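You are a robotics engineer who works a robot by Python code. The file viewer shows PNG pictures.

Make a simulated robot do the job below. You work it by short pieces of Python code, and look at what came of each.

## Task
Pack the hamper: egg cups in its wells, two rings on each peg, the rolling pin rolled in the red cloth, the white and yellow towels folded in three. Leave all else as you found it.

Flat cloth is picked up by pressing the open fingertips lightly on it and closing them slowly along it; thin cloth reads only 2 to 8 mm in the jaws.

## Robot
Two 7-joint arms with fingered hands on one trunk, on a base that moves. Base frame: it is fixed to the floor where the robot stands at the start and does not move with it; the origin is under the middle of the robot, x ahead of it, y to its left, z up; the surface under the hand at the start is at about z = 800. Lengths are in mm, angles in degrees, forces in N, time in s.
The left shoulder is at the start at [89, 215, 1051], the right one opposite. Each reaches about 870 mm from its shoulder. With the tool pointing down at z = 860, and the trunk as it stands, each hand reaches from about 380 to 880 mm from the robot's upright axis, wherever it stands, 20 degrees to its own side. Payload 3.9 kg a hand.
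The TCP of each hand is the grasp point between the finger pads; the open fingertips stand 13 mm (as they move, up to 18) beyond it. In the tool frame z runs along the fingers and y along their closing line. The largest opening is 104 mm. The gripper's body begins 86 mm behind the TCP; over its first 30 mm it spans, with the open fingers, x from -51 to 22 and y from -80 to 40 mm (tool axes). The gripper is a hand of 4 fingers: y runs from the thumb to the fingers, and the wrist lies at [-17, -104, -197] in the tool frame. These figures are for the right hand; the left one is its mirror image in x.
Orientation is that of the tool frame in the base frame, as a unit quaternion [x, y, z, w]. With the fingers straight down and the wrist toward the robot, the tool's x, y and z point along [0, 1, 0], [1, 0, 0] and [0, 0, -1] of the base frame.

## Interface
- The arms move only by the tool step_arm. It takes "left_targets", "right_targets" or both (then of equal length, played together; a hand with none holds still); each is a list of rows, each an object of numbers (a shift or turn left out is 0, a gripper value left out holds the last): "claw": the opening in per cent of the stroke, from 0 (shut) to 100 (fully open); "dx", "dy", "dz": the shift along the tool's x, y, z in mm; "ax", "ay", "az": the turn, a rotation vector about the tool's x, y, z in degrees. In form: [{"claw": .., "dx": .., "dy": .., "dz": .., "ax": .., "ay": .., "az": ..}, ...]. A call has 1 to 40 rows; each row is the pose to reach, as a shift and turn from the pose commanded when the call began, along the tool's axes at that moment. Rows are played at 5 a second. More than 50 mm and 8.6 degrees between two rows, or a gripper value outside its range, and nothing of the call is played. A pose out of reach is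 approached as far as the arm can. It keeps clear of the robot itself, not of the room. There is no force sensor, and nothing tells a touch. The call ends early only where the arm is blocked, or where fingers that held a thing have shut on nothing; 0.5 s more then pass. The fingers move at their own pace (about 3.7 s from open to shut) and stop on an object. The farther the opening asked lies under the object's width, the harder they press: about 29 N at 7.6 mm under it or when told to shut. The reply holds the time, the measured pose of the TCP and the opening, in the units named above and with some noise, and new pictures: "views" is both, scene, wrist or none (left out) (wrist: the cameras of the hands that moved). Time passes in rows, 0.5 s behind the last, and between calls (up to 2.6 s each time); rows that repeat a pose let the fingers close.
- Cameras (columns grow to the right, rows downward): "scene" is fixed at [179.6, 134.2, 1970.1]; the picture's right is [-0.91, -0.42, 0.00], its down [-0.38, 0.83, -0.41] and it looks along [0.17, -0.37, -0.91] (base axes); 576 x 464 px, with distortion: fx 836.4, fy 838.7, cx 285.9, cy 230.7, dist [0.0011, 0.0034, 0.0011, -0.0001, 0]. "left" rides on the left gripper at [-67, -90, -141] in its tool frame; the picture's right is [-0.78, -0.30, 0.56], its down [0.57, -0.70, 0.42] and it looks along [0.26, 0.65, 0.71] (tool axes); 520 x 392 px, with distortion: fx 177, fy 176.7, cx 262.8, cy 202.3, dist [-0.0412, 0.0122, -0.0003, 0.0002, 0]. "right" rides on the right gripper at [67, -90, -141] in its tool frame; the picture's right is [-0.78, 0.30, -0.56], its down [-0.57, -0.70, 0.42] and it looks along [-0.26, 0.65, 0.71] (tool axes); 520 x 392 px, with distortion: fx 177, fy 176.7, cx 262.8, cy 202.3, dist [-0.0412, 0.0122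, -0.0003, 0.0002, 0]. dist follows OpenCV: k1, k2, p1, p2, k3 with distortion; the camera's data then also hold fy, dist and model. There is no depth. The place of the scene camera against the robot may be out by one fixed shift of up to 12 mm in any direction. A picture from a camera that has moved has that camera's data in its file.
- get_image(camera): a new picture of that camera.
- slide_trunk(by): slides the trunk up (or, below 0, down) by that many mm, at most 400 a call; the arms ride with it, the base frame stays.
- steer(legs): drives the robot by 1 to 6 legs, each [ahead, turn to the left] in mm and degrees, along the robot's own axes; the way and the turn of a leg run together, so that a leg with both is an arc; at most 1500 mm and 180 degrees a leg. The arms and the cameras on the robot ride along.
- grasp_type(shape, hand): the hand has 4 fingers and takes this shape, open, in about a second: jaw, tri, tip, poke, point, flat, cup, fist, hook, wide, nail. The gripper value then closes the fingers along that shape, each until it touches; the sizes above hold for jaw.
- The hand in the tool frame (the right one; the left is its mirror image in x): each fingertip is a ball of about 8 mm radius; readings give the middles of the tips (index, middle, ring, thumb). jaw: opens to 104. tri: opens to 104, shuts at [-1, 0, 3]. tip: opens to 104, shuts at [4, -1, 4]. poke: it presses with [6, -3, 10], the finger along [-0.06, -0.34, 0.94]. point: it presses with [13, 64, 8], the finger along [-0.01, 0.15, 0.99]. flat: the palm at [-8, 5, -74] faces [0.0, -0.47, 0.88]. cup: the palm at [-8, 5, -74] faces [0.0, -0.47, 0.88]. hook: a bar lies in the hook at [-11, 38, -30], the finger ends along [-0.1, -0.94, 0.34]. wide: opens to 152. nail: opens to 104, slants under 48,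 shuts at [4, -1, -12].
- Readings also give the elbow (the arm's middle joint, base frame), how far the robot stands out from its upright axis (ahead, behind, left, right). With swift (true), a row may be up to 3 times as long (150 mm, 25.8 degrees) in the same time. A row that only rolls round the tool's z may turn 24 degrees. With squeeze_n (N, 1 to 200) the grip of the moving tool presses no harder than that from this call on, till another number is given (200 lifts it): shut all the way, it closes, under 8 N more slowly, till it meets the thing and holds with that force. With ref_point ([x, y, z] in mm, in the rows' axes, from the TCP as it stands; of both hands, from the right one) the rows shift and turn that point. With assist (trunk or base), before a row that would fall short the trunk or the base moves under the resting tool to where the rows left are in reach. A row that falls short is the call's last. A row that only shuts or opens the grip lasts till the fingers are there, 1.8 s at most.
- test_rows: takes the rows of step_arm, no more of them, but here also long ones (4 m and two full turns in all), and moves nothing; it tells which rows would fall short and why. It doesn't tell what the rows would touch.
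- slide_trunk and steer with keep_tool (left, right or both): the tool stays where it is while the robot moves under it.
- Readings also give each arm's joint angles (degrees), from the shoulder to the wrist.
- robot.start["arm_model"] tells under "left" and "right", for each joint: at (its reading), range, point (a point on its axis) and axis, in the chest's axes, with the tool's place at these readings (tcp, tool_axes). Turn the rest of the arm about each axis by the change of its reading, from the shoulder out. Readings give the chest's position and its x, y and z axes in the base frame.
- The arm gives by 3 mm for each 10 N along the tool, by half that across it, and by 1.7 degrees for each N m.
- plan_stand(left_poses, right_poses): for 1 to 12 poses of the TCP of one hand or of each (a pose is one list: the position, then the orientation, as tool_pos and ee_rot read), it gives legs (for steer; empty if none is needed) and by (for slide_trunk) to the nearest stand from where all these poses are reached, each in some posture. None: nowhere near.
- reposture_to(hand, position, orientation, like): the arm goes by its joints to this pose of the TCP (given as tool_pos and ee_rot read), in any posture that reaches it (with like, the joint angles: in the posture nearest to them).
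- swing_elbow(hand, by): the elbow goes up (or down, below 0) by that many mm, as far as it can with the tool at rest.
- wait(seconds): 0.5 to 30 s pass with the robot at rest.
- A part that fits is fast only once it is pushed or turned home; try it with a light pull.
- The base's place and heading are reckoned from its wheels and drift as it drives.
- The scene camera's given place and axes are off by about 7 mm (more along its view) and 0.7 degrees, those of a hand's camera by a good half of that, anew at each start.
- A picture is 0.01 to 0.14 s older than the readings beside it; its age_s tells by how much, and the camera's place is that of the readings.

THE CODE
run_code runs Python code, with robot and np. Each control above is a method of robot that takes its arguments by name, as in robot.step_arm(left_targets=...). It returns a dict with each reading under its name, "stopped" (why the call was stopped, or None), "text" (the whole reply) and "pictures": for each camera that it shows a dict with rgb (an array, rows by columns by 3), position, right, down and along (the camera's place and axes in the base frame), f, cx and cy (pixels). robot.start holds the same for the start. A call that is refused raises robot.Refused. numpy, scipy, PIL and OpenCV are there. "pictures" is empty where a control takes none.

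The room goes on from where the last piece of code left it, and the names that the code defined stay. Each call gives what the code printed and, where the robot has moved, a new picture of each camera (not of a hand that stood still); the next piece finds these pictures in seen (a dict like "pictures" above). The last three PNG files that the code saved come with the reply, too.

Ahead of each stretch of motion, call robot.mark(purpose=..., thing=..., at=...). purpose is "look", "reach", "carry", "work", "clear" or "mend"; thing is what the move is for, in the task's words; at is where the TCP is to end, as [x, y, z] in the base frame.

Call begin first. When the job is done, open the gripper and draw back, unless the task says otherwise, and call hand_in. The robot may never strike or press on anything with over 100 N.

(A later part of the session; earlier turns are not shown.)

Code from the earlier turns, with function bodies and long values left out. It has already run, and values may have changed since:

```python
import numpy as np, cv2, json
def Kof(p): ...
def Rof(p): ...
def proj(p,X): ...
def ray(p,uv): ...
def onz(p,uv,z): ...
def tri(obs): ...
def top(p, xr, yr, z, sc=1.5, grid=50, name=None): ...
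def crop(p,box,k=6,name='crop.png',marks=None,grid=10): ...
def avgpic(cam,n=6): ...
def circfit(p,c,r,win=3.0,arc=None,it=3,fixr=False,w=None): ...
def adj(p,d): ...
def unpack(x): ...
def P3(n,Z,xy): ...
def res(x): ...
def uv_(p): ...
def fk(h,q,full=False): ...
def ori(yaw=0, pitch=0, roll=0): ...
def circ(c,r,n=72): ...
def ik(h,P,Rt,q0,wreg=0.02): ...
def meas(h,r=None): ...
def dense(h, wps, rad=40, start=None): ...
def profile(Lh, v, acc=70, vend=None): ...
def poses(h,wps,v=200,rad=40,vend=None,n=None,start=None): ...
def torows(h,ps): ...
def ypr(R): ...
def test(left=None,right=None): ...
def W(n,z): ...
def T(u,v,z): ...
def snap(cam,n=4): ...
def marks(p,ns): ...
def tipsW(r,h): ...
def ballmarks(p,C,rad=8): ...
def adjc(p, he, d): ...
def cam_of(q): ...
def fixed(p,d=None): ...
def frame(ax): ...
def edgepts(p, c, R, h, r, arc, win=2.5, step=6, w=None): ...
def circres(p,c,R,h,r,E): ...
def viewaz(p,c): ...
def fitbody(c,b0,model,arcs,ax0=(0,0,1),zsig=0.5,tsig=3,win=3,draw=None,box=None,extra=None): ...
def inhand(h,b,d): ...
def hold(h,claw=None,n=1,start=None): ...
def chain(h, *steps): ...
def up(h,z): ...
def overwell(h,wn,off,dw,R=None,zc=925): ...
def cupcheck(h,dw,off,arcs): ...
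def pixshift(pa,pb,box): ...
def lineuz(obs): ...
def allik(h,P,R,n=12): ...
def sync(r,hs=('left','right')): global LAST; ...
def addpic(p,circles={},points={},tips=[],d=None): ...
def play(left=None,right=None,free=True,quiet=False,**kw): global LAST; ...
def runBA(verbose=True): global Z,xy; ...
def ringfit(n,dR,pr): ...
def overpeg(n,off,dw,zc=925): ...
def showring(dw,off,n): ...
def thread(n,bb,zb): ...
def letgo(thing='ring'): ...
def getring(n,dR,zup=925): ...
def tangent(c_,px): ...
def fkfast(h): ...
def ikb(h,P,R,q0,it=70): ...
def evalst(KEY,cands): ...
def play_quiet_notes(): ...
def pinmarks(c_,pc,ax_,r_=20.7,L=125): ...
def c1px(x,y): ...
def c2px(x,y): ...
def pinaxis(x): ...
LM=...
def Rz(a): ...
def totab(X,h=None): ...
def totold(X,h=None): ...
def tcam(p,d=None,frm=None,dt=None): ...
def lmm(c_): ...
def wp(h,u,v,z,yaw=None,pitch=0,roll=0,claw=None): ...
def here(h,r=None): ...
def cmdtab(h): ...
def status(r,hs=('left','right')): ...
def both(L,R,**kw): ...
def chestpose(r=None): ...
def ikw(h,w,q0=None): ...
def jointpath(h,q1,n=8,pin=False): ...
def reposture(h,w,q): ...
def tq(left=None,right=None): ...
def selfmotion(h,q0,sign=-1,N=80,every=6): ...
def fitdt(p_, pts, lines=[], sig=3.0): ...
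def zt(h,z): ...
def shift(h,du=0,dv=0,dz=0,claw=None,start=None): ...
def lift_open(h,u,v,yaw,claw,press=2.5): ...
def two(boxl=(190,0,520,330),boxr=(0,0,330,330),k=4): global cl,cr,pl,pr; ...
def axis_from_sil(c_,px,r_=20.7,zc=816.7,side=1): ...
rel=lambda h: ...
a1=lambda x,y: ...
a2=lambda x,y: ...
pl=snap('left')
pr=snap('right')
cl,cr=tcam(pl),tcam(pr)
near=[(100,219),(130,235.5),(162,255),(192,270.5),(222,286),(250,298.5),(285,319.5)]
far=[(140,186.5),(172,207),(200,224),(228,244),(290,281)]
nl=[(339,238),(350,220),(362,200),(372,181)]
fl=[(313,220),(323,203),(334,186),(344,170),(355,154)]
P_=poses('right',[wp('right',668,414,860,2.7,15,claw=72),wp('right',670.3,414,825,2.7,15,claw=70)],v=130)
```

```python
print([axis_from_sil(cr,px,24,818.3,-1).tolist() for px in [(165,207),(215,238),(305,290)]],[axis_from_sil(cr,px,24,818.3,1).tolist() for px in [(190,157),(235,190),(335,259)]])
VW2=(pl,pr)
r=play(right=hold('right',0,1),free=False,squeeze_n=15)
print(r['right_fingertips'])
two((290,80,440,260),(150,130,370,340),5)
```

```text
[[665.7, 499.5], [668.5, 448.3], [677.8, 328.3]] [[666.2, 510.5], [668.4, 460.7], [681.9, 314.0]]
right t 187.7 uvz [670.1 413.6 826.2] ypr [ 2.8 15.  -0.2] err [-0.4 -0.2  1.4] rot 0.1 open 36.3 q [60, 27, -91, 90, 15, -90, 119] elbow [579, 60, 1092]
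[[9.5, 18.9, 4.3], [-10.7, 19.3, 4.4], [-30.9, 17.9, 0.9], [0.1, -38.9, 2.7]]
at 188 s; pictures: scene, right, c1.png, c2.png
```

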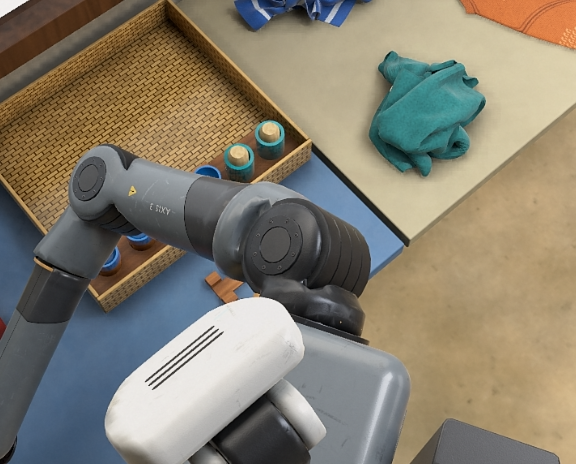

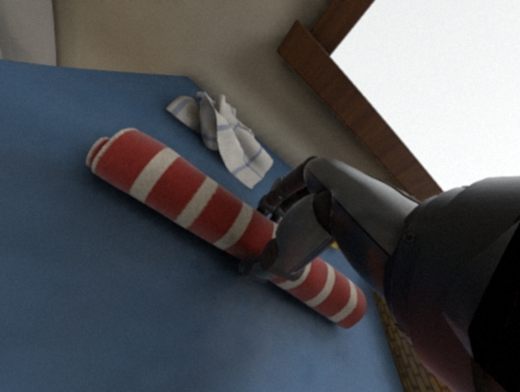

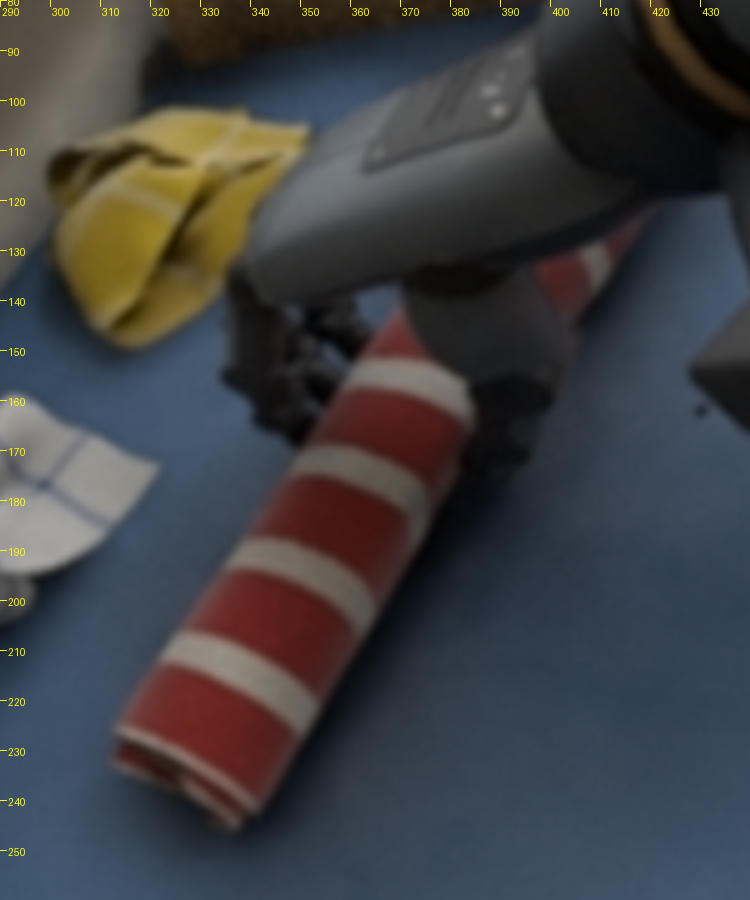

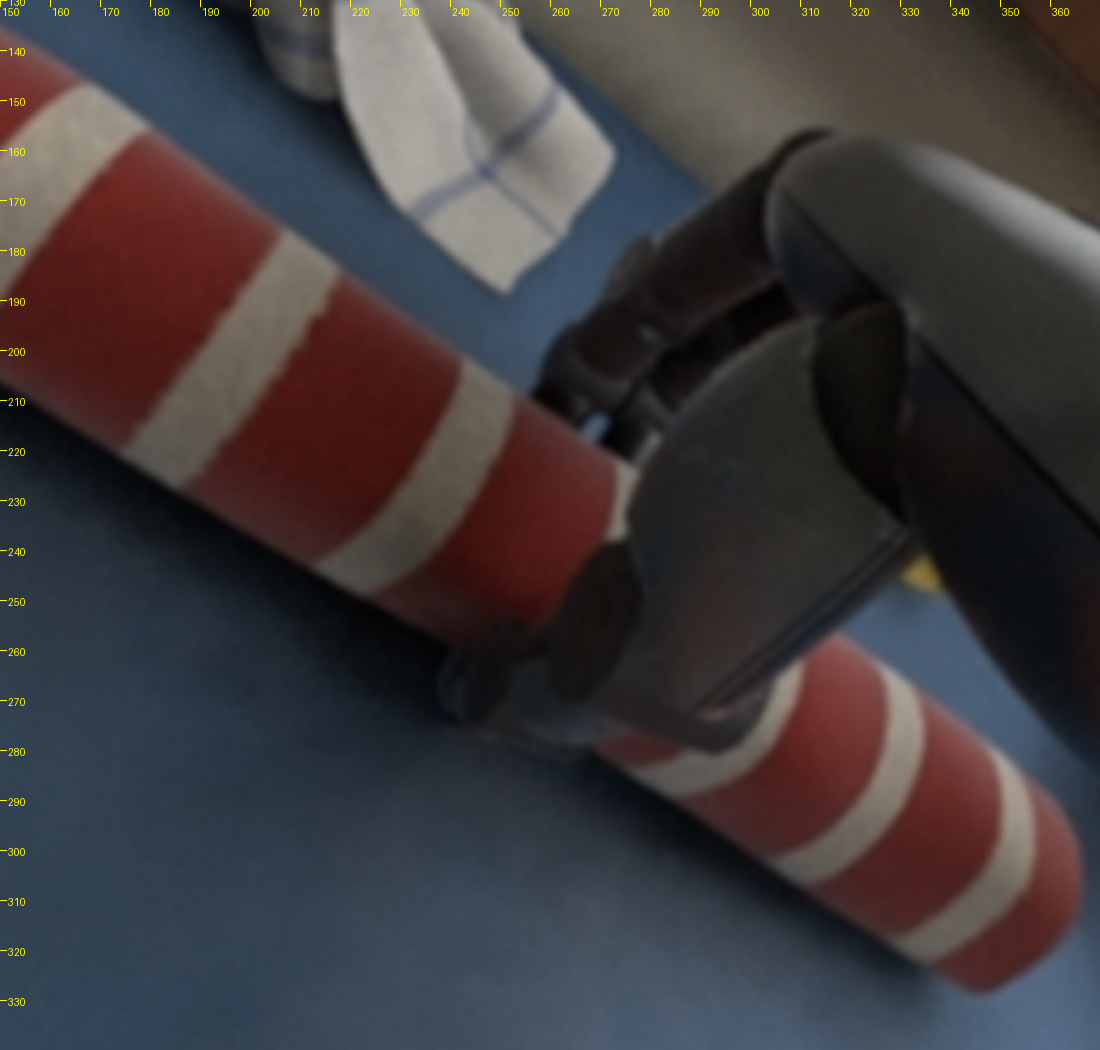

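```python
robot.mark(purpose='carry',thing='rolling pin rolled in the red cloth',at=totold([870,-58,835],'right').tolist())
P_=poses('right',[wp('right',672,414,860,2.7,15),wp('right',690,385,925,2.7,15)],v=130)
print(len(P_),tq(right=P_))
r=play(right=P_,free=False)
print(r['right_fingertips'])
two((280,40,470,260),(60,90,400,360),3)
```

```text
7 every row is in reach
right t 190.3 uvz [690.  384.8 925.3] ypr [ 2.7 14.9 -0.2] err [ 0.  -0.2  0.3] rot 0.2 open 34.7 q [65, 39, -83, 106, 21, -96, 112] elbow [606, 20, 1136]
[[8.2, 19.2, 4.4], [-10.7, 19.3, 4.4], [-30.9, 17.9, 0.9], [-0.9, -39.1, 2.9]]
at 191 s; pictures: scene, right, c1.png, c2.png
```

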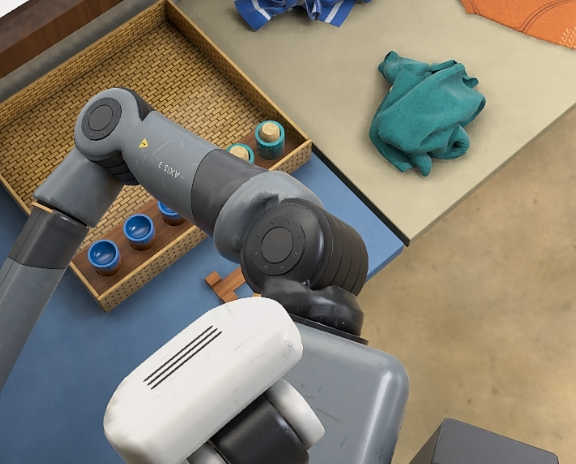

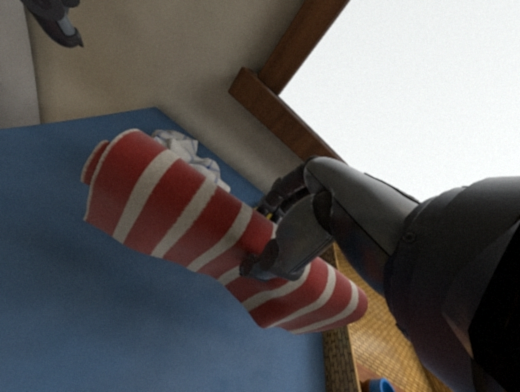

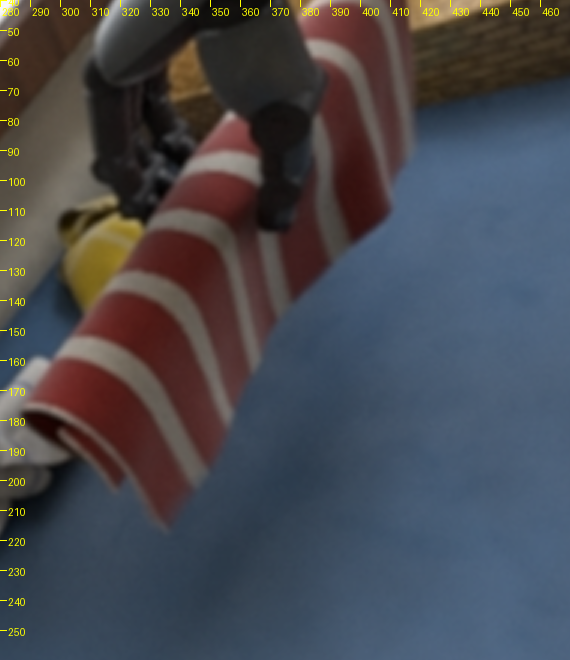

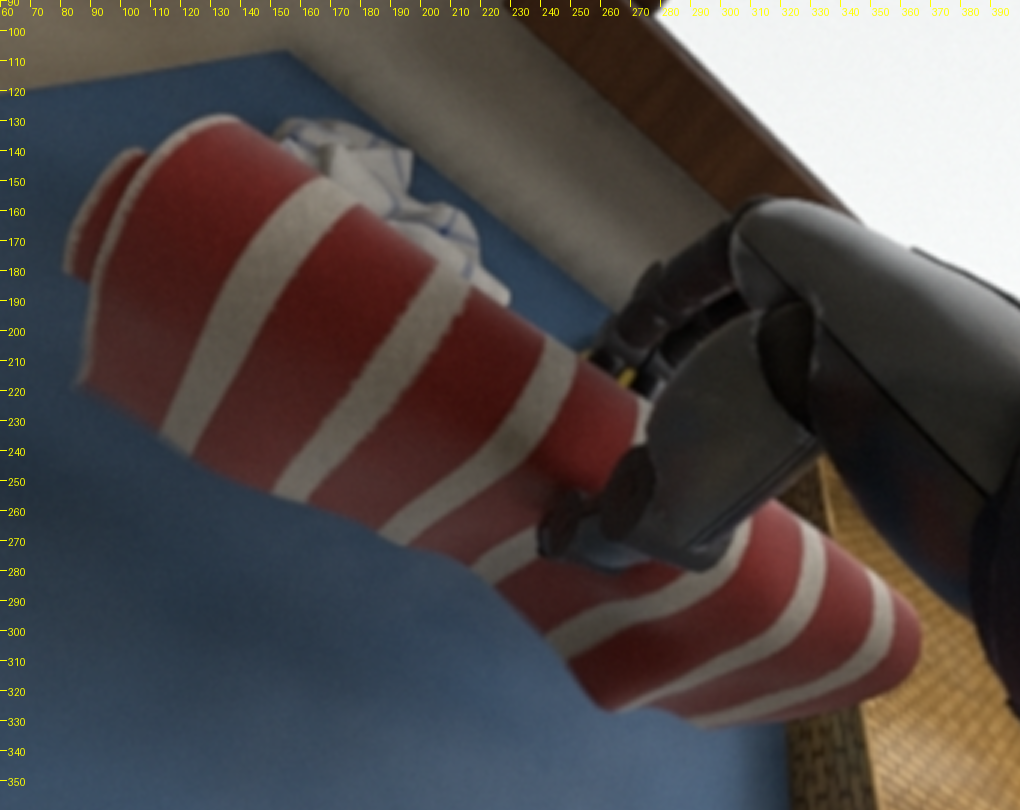

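```python
print(tri([(cr,(85,218)),(cl,(335,217))]))
print(tri([(cr,(263,327)),(cl,(410,110))]))
print(tri([(cr,(192,270)),(cl,(364,165))]))
print(tri([(cr,(81,180)),(cl,(318,203))]))
print(tri([(cr,(134,128)),(cl,(289,176))]))
print(LM)
ps=snap('scene');cs_=tcam(ps)
top(cs_,(560,990),(-290,180),803,2.2,name='c3.png')
```

```text
(array([652.69546537, 526.11401671, 837.41782591]), [2.3229771292760657, 2.322977129276052])
(array([646.24071278, 309.27568313, 846.41140609]), [0.558621992142438, 0.5586219921421113])
(array([675.10267266, 410.02928585, 819.17024837]), [1.0948927509736286, 1.09489275097379])
(array([653.94114638, 532.61507318, 888.12284801]), [0.5419941531617862, 0.5419941531617571])
(array([687.86856436, 527.5453245 , 933.23343191]), [1.855007585244014, 1.855007585243676])
{'FLt': array([586.06442735, 140.96515669, 848.92932465]), 'FLb': array([586.06442735, 140.96515669, 794.30947433]), 'FRt': array([ 586.06442735, -258.47465124,  848.92932465]), 'FRb': array([ 586.06442735, -258.47465124,  794.30947433]), 'BLt': array([953.91685923, 141.11771172, 848.92932465]), 'BRt': array([ 953.97155558, -258.08641549,  848.92932465]), 'TC': array([ 381.28011254, -269.37267359,  794.30947433]), 'TL': array([381.16136243, 680.07491525, 794.30947433]), 'red0': array([412.96589673, 263.36981749, 795.80947433]), 'red1': array([717.78500039, 255.4025226 , 795.80947433]), 'k1': array([632.80982066,  96.40255375, 866.50728287]), 'k2': array([632.73476287,  34.20284718, 866.50728287]), 'k3': array([633.1223809 , -27.86248662, 866.50728287]), 'p1': array([ 633.25737957, -151.38868634,  872.37743131]), 'p2': array([ 633.36771544, -213.42178893,  872.37743131]), 'red2': array([720.5, 556.8, 795.8]), 'red3': array([415. , 566.2, 795.8]), 'TB': array([964. , 680. , 794.3])}
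at 194 s; pictures: c3.png
```

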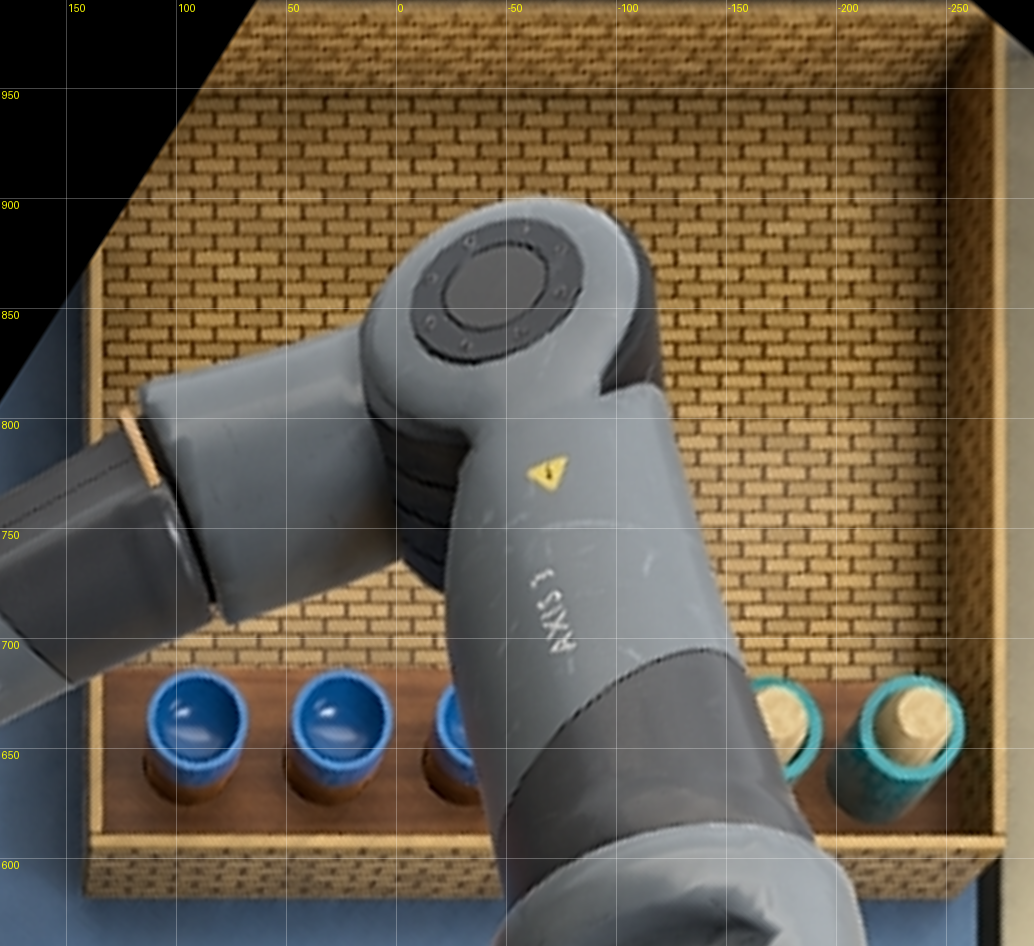

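```python
P_=poses('right',[wp('right',722,300,962,2.5,15),wp('right',805,-20,962,1,19),wp('right',832,-52,948,0.3,22),wp('right',878,-52,898,0.3,27)],v=190)
print(len(P_),tq(right=P_))
r=play(right=P_,free=False)
print(r['right_fingertips'])
two((280,0,470,200),(60,90,460,390),3)
ps=snap('scene');cs_=tcam(ps);crop(ps,(0,0,320,300),3,'c3.png')
```

```text
17 every row is in reach
right t 200.5 uvz [874.7 -52.5 896.3] ypr [ 0.3 27.3  0. ] err [-3.3 -0.5 -1.7] rot 0.3 open 33.1 q [37, 100, -86, 105, -21, -41, 139] elbow [502, -242, 1254]
[[8.2, 19.2, 4.4], [-11.1, 17.3, 3.8], [-30.9, 17.9, 0.9], [0.1, -39.6, 3.2]]
at 202 s; pictures: scene, right, c1.png, c2.png, c3.png
```

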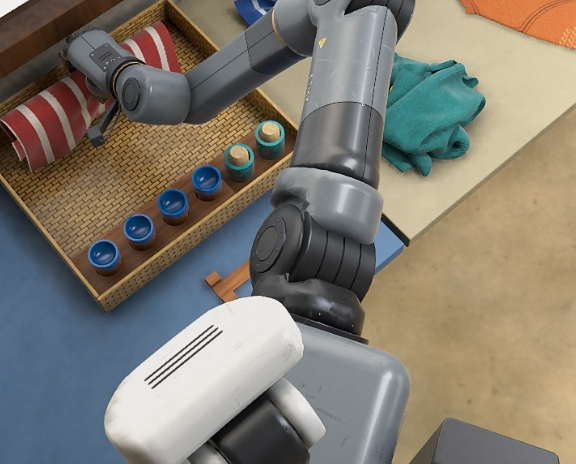

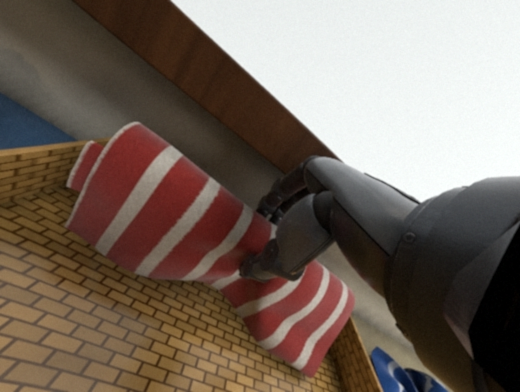

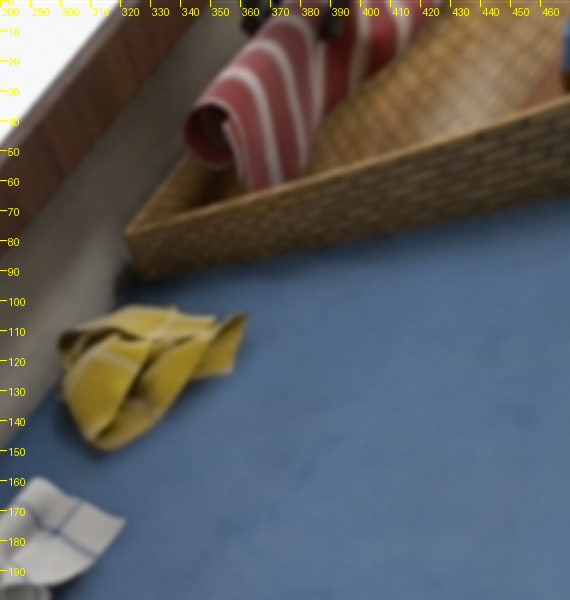

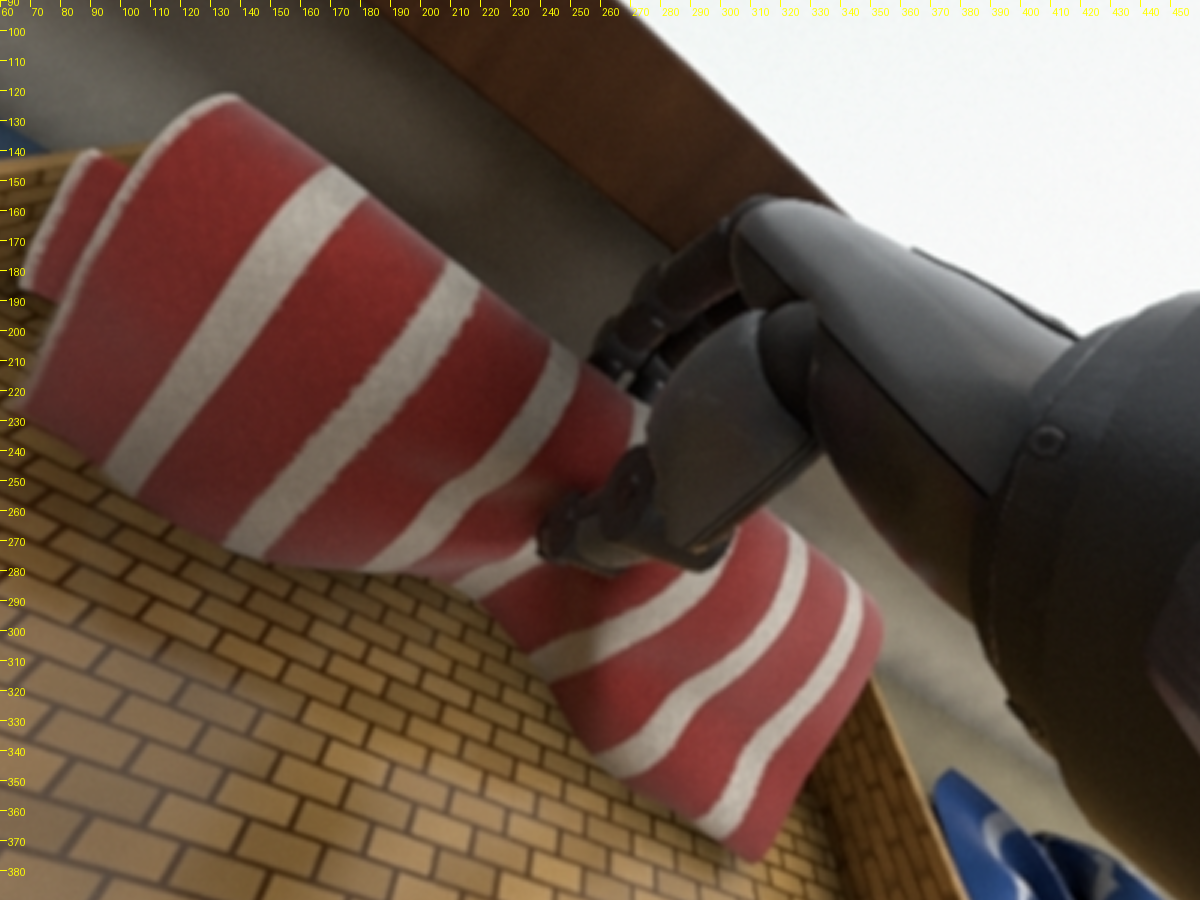

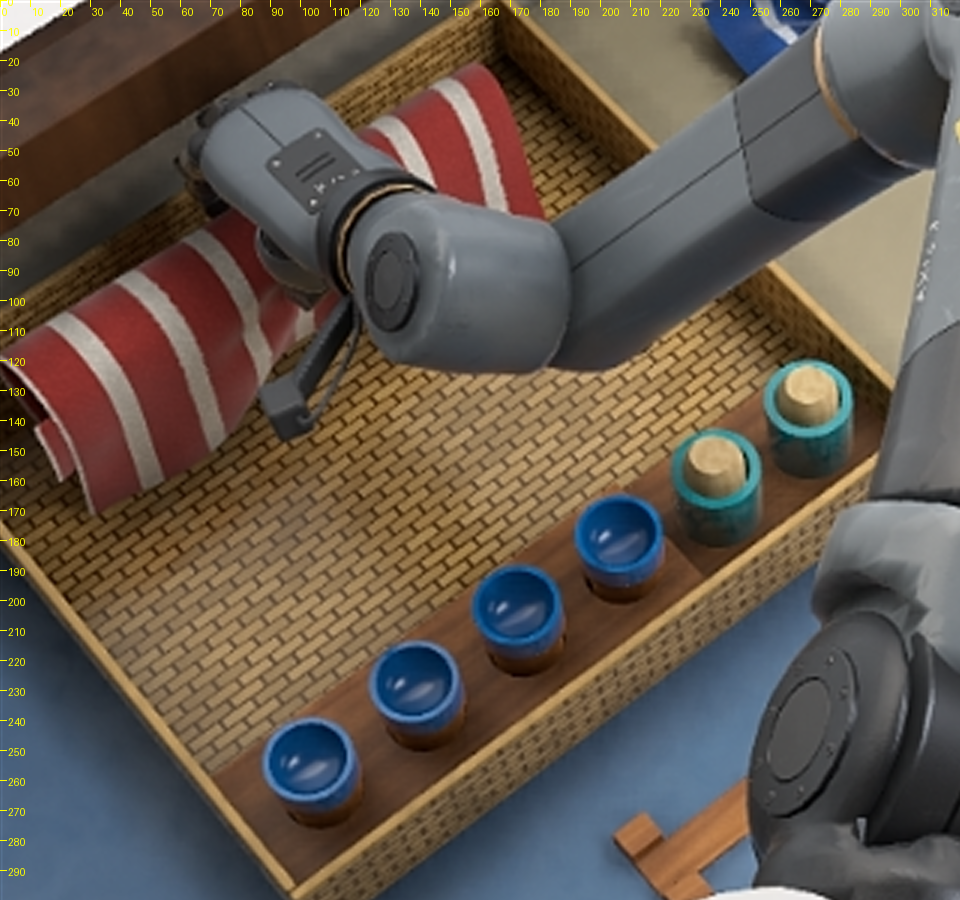

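```python
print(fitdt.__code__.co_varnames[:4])
print(tri([(cr,(66,226)),(cs_,(31,171))]))
print(tri([(cr,(66,185)),(cs_,(20,160))]))
print(tri([(cr,(135,121.5)),(cl,(347,34))]))
print(onz(cr,(311,377),810),onz(cr,(311,377),820))
top(cs_,(700,1000),(-290,180),885,2.2,name='c3.png')
crop(ps,(30,10,130,110),9,'c2.png',marks=proj(cs_,[[912,v_,z_] for v_ in range(-150,60,10) for z_ in (946,997)]))
print(r['right_elbow'],r['text'])
```

```text
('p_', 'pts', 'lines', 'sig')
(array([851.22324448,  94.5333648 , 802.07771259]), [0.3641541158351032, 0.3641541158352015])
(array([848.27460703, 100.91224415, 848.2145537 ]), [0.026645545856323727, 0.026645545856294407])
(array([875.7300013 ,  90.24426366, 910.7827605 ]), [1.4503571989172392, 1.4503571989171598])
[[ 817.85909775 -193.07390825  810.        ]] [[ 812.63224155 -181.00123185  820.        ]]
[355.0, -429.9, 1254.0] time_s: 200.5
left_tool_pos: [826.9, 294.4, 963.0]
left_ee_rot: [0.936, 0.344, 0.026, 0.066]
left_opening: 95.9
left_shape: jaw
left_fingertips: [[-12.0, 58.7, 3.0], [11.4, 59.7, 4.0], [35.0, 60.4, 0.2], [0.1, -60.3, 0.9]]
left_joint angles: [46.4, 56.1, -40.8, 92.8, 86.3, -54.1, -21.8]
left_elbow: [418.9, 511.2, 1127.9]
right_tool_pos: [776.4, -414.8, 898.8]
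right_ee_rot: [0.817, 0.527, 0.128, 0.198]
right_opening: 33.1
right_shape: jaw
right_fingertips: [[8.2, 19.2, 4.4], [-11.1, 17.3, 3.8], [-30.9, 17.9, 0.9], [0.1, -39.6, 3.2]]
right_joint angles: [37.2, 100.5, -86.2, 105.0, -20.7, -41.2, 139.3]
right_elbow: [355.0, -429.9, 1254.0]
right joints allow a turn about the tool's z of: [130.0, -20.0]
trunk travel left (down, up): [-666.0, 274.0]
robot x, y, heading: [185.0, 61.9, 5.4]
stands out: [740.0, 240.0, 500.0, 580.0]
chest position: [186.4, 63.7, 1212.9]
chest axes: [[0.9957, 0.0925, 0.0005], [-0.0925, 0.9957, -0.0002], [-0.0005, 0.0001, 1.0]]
at 202 s; pictures: c3.png, c2.png
```

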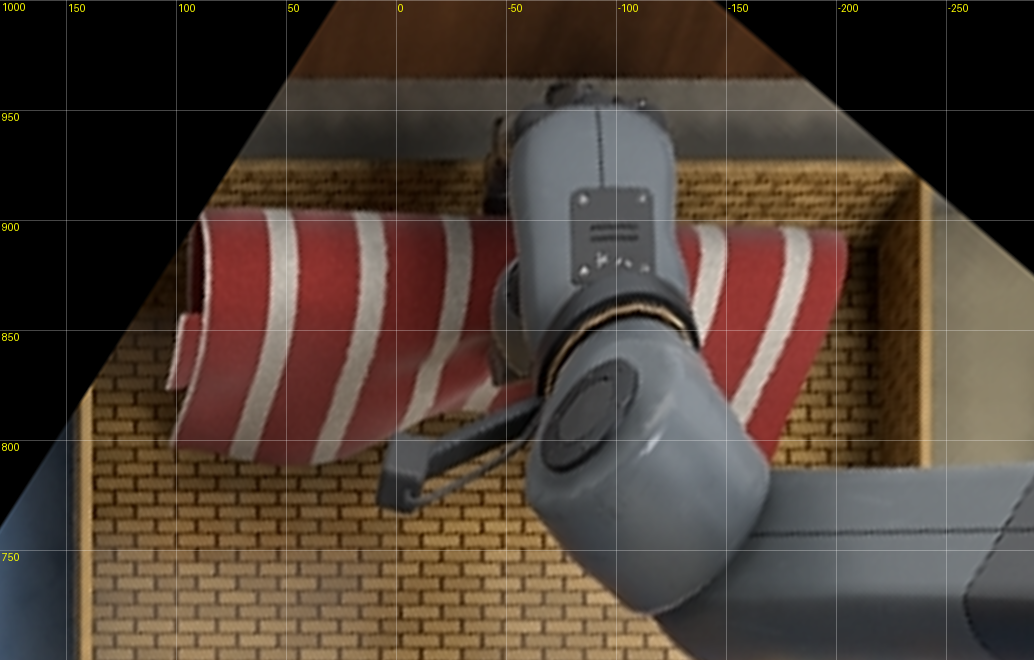

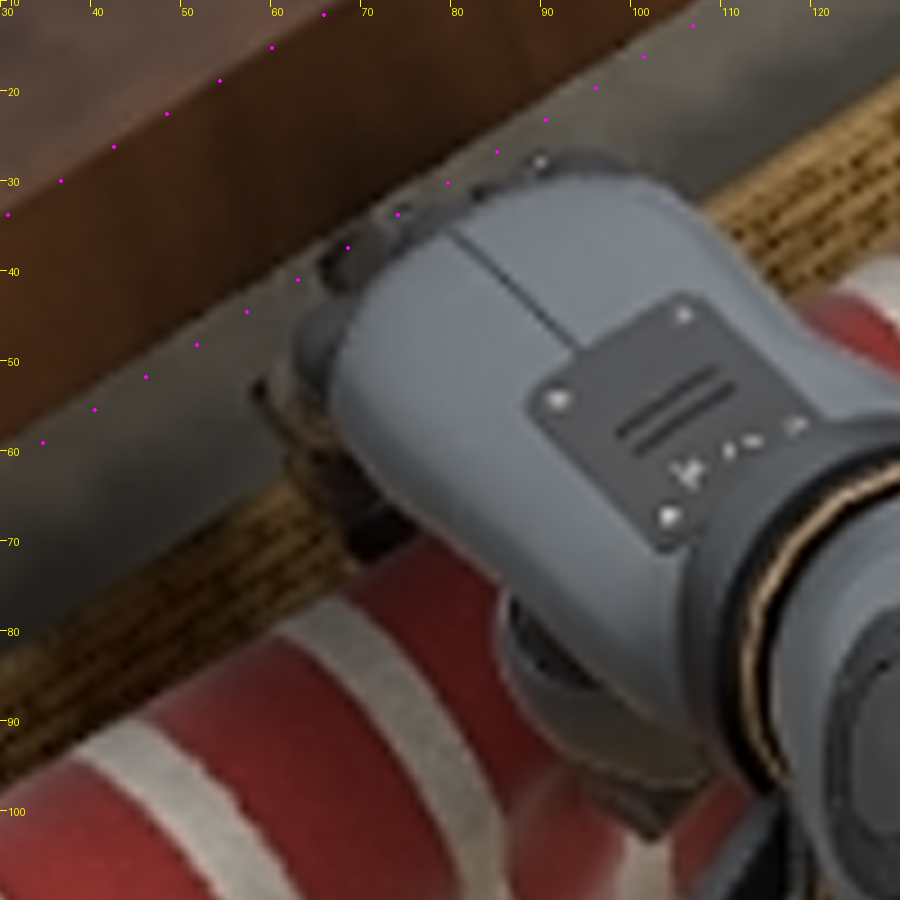

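```python
P_=poses('right',[wp('right',864,-52,882,1,25),wp('right',846,-52,852,1.8,18),wp('right',842,-52,835,1.8,15)],v=80,rad=15)
print(len(P_),tq(right=P_))
r=play(right=P_,free=False)
print(r['right_fingertips'])
two((280,0,470,200),(60,90,460,390),3)
ps=snap('scene');cs_=tcam(ps);crop(ps,(0,0,320,300),3,'c3.png')
```

```text
7 every row is in reach
right t 206.6 uvz [842.3 -52.4 835.6] ypr [ 1.8 15.2 -0.2] err [ 0.3 -0.4  0.6] rot 0.3 open 32.8 q [36, 98, -88, 104, -13, -34, 132] elbow [508, -240, 1241]
[[8.7, 18.1, 5.1], [-10.9, 18.8, 4.2], [-30.9, 17.9, 0.9], [0.1, -39.6, 3.2]]
at 208 s; pictures: scene, right, c1.png, c2.png, c3.png
```

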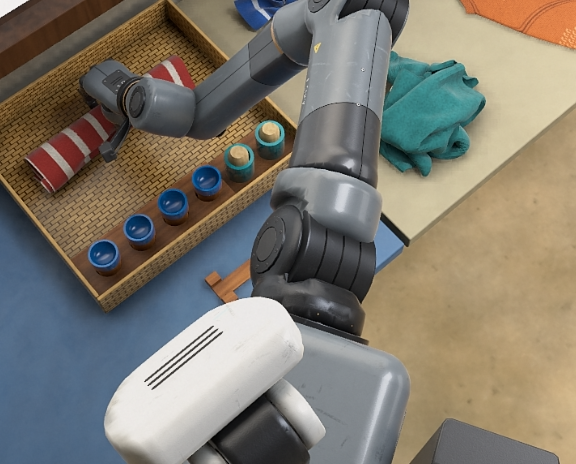

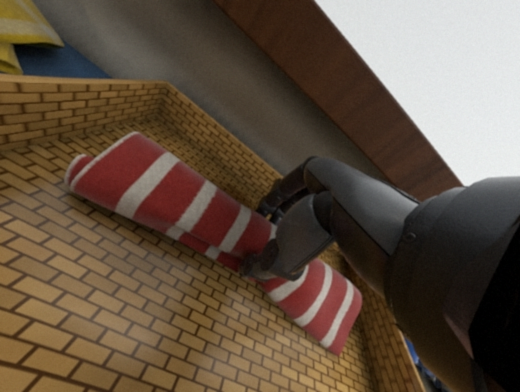

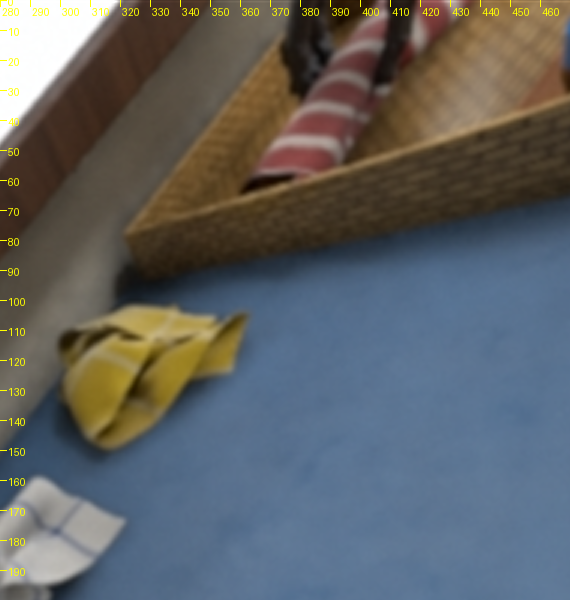

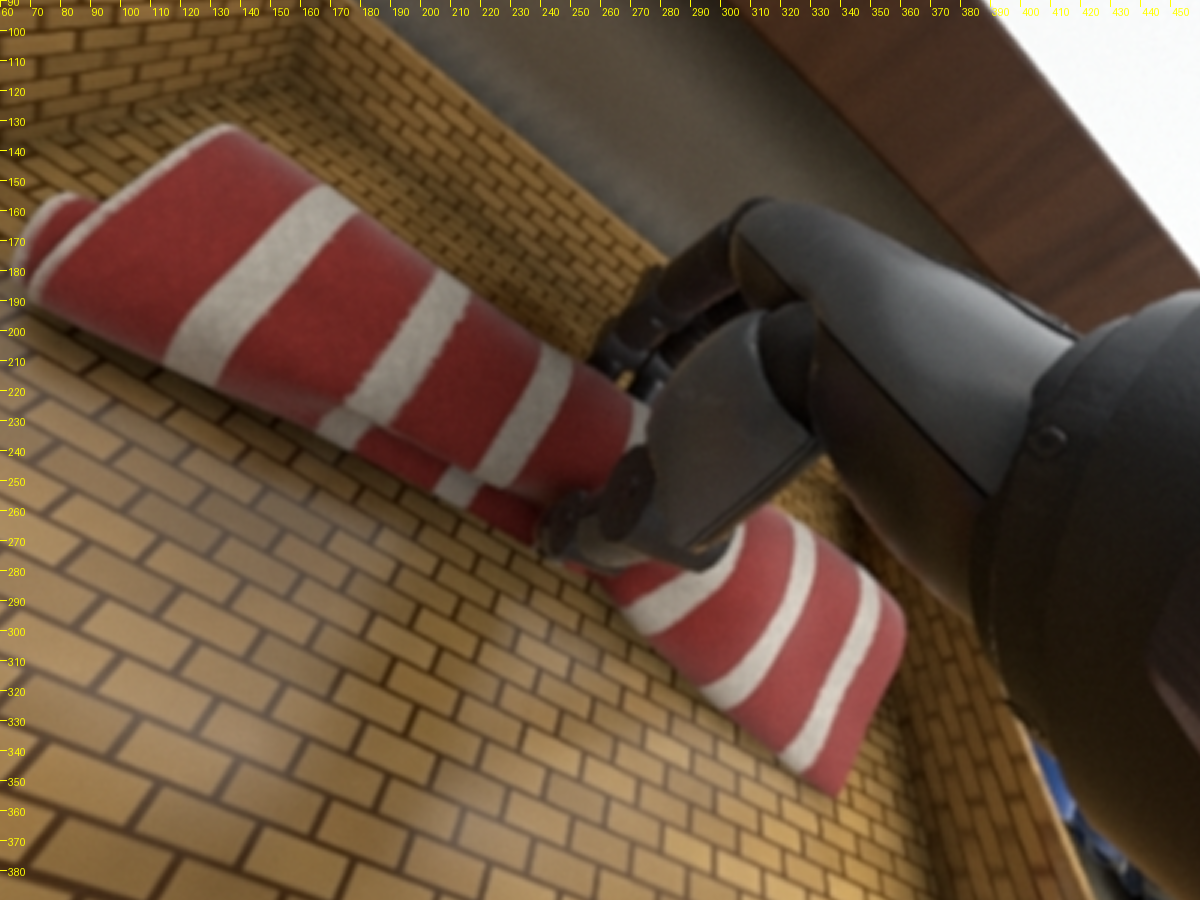

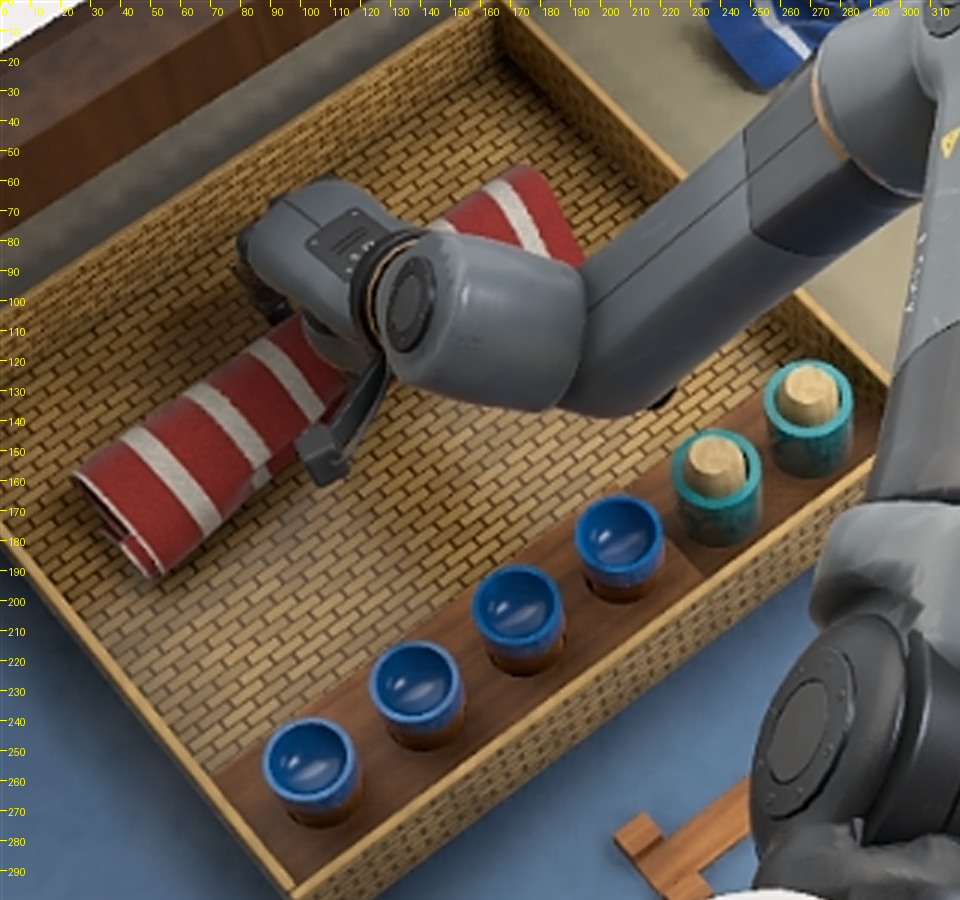

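```python
P_=chain('right',('go',[wp('right',842,-52,833.5,1.8,15)],dict(n=1)),('claw',40,1),('claw',55,1),('claw',70,2))
robot.mark(purpose='clear',thing='rolling pin rolled in the red cloth',at=totold([842,-52,833.5],'right').tolist())
r=play(right=P_,free=False)
print(r['right_fingertips'])
two((280,0,470,200),(60,90,460,390),3)
ps=snap('scene');cs_=tcam(ps);top(cs_,(700,1000),(-290,180),825,2.2,name='c3.png')
```

```text
right t 210.6 uvz [842.  -52.2 833.2] ypr [ 1.8 15.1 -0.1] err [-0.  -0.2 -0.3] rot 0.1 open 72.9 q [36, 98, -88, 104, -13, -34, 133] elbow [508, -239, 1239]
[[10.7, 43.2, 4.8], [-10.7, 44.1, 4.2], [-33.2, 43.6, 0.4], [-0.1, -44.7, 3.3]]
at 212 s; pictures: scene, right, c1.png, c2.png, c3.png
```

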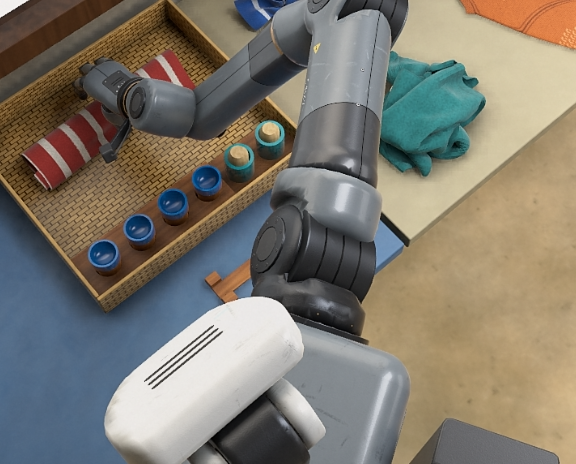

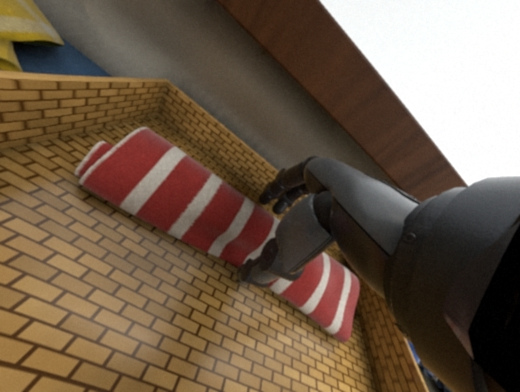

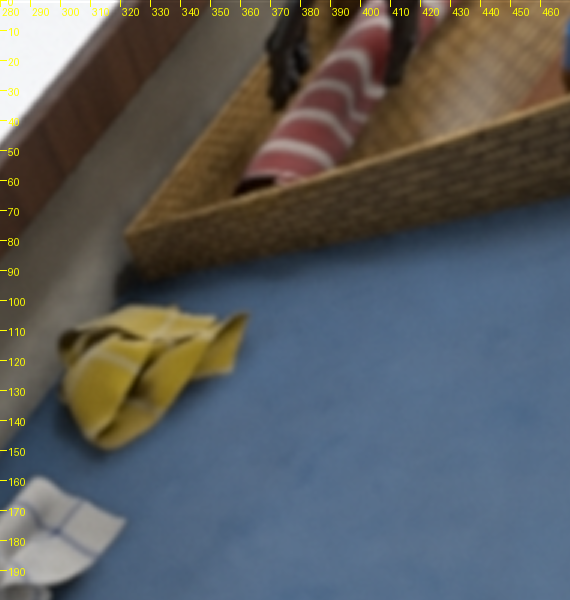

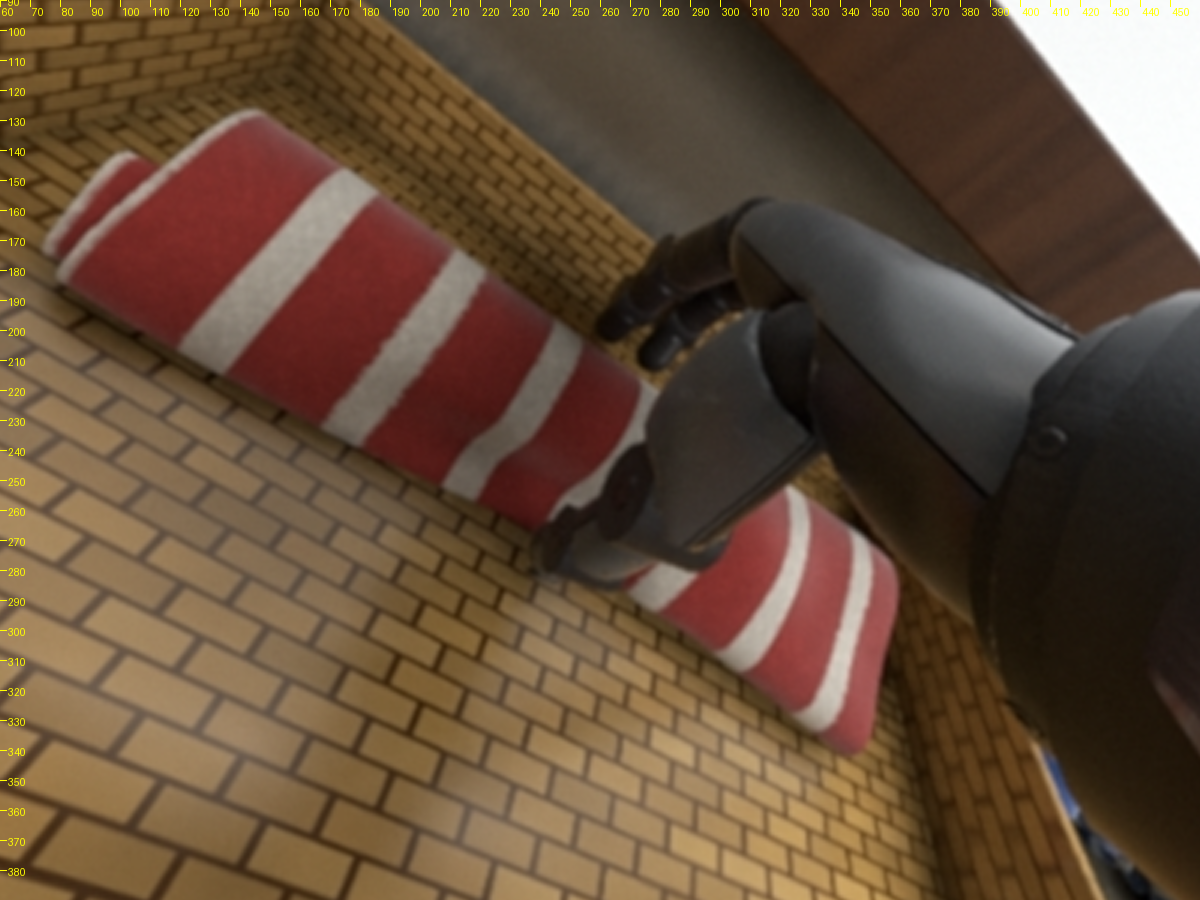

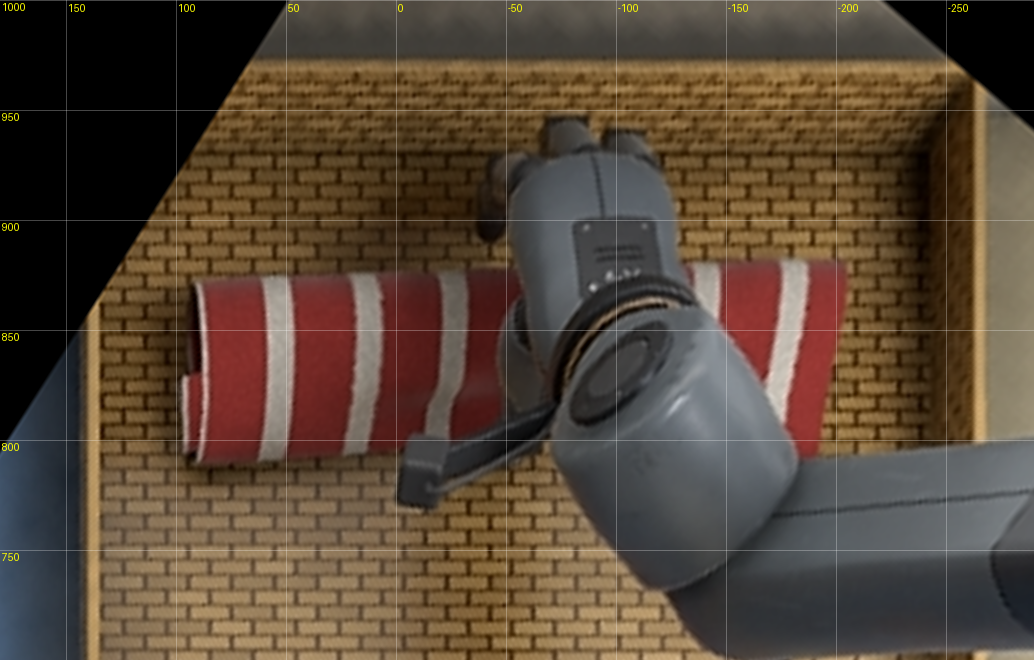

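```python
def tipwp(ut,zt,pt,v_=-58,yaw=1.0,yt=36,claw=54):
    a=np.radians(pt);return wp('right',ut-yt*np.cos(a)-4.5*np.sin(a),v_,zt-yt*np.sin(a)+4.5*np.cos(a),yaw,pt,claw=claw)
a0,zc_,R_t=849,825.5,28.5   # told z is ~2 high here
pre=[wp('right',838,-54,866,1.5,13,claw=66),tipwp(826,872,12),tipwp(815,852,12)]
ths=np.linspace(-58,50,12);arc=[]
for th in ths:
    ph=np.radians(th-ths[0])/0.75
    arc.append(tipwp(a0+23*ph+R_t*np.sin(np.radians(th)),zc_+R_t*np.cos(np.radians(th)),np.interp(th,[-58,50],[12,25])))
print([totab(w_[0],'right').round().tolist() for w_ in arc])
P_=chain('right',('go',pre+[arc[0]],dict(v=130,rad=15)))+[(w_[0],w_[1],w_[2]) for w_ in arc[1:]]
print(len(P_),tq(right=P_))
robot.mark(purpose='work',thing='rolling pin rolled in the red cloth',at=arc[-1][0].tolist())
r=play(right=P_,free=False)
print(r['right_fingertips'])
two((280,0,470,200),(60,90,460,390),3)
ps=snap('scene');cs_=tcam(ps);top(cs_,(700,1000),(-290,180),825,2.2,name='c3.png')
```

```text
[[789.0, -58.0, 838.0], [797.0, -58.0, 841.0], [806.0, -58.0, 843.0], [815.0, -58.0, 845.0], [825.0, -58.0, 846.0], [835.0, -58.0, 847.0], [845.0, -58.0, 846.0], [856.0, -58.0, 845.0], [866.0, -58.0, 843.0], [876.0, -58.0, 840.0], [885.0, -58.0, 837.0], [894.0, -58.0, 833.0]]
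18 every row is in reach
right t 218.3 uvz [892.7 -57.9 833.2] ypr [ 1.1 24.9  0. ] err [-1.4  0.1  0.5] rot 0.2 open 55.8 q [35, 91, -87, 92, -26, -36, 144] elbow [523, -228, 1211]
[[10.5, 35.3, 4.3], [-11.3, 34.5, 3.6], [-33.1, 36.4, 0.2], [-0.1, -36.1, 3.0]]
at 220 s; pictures: scene, right, c1.png, c2.png, c3.png
```

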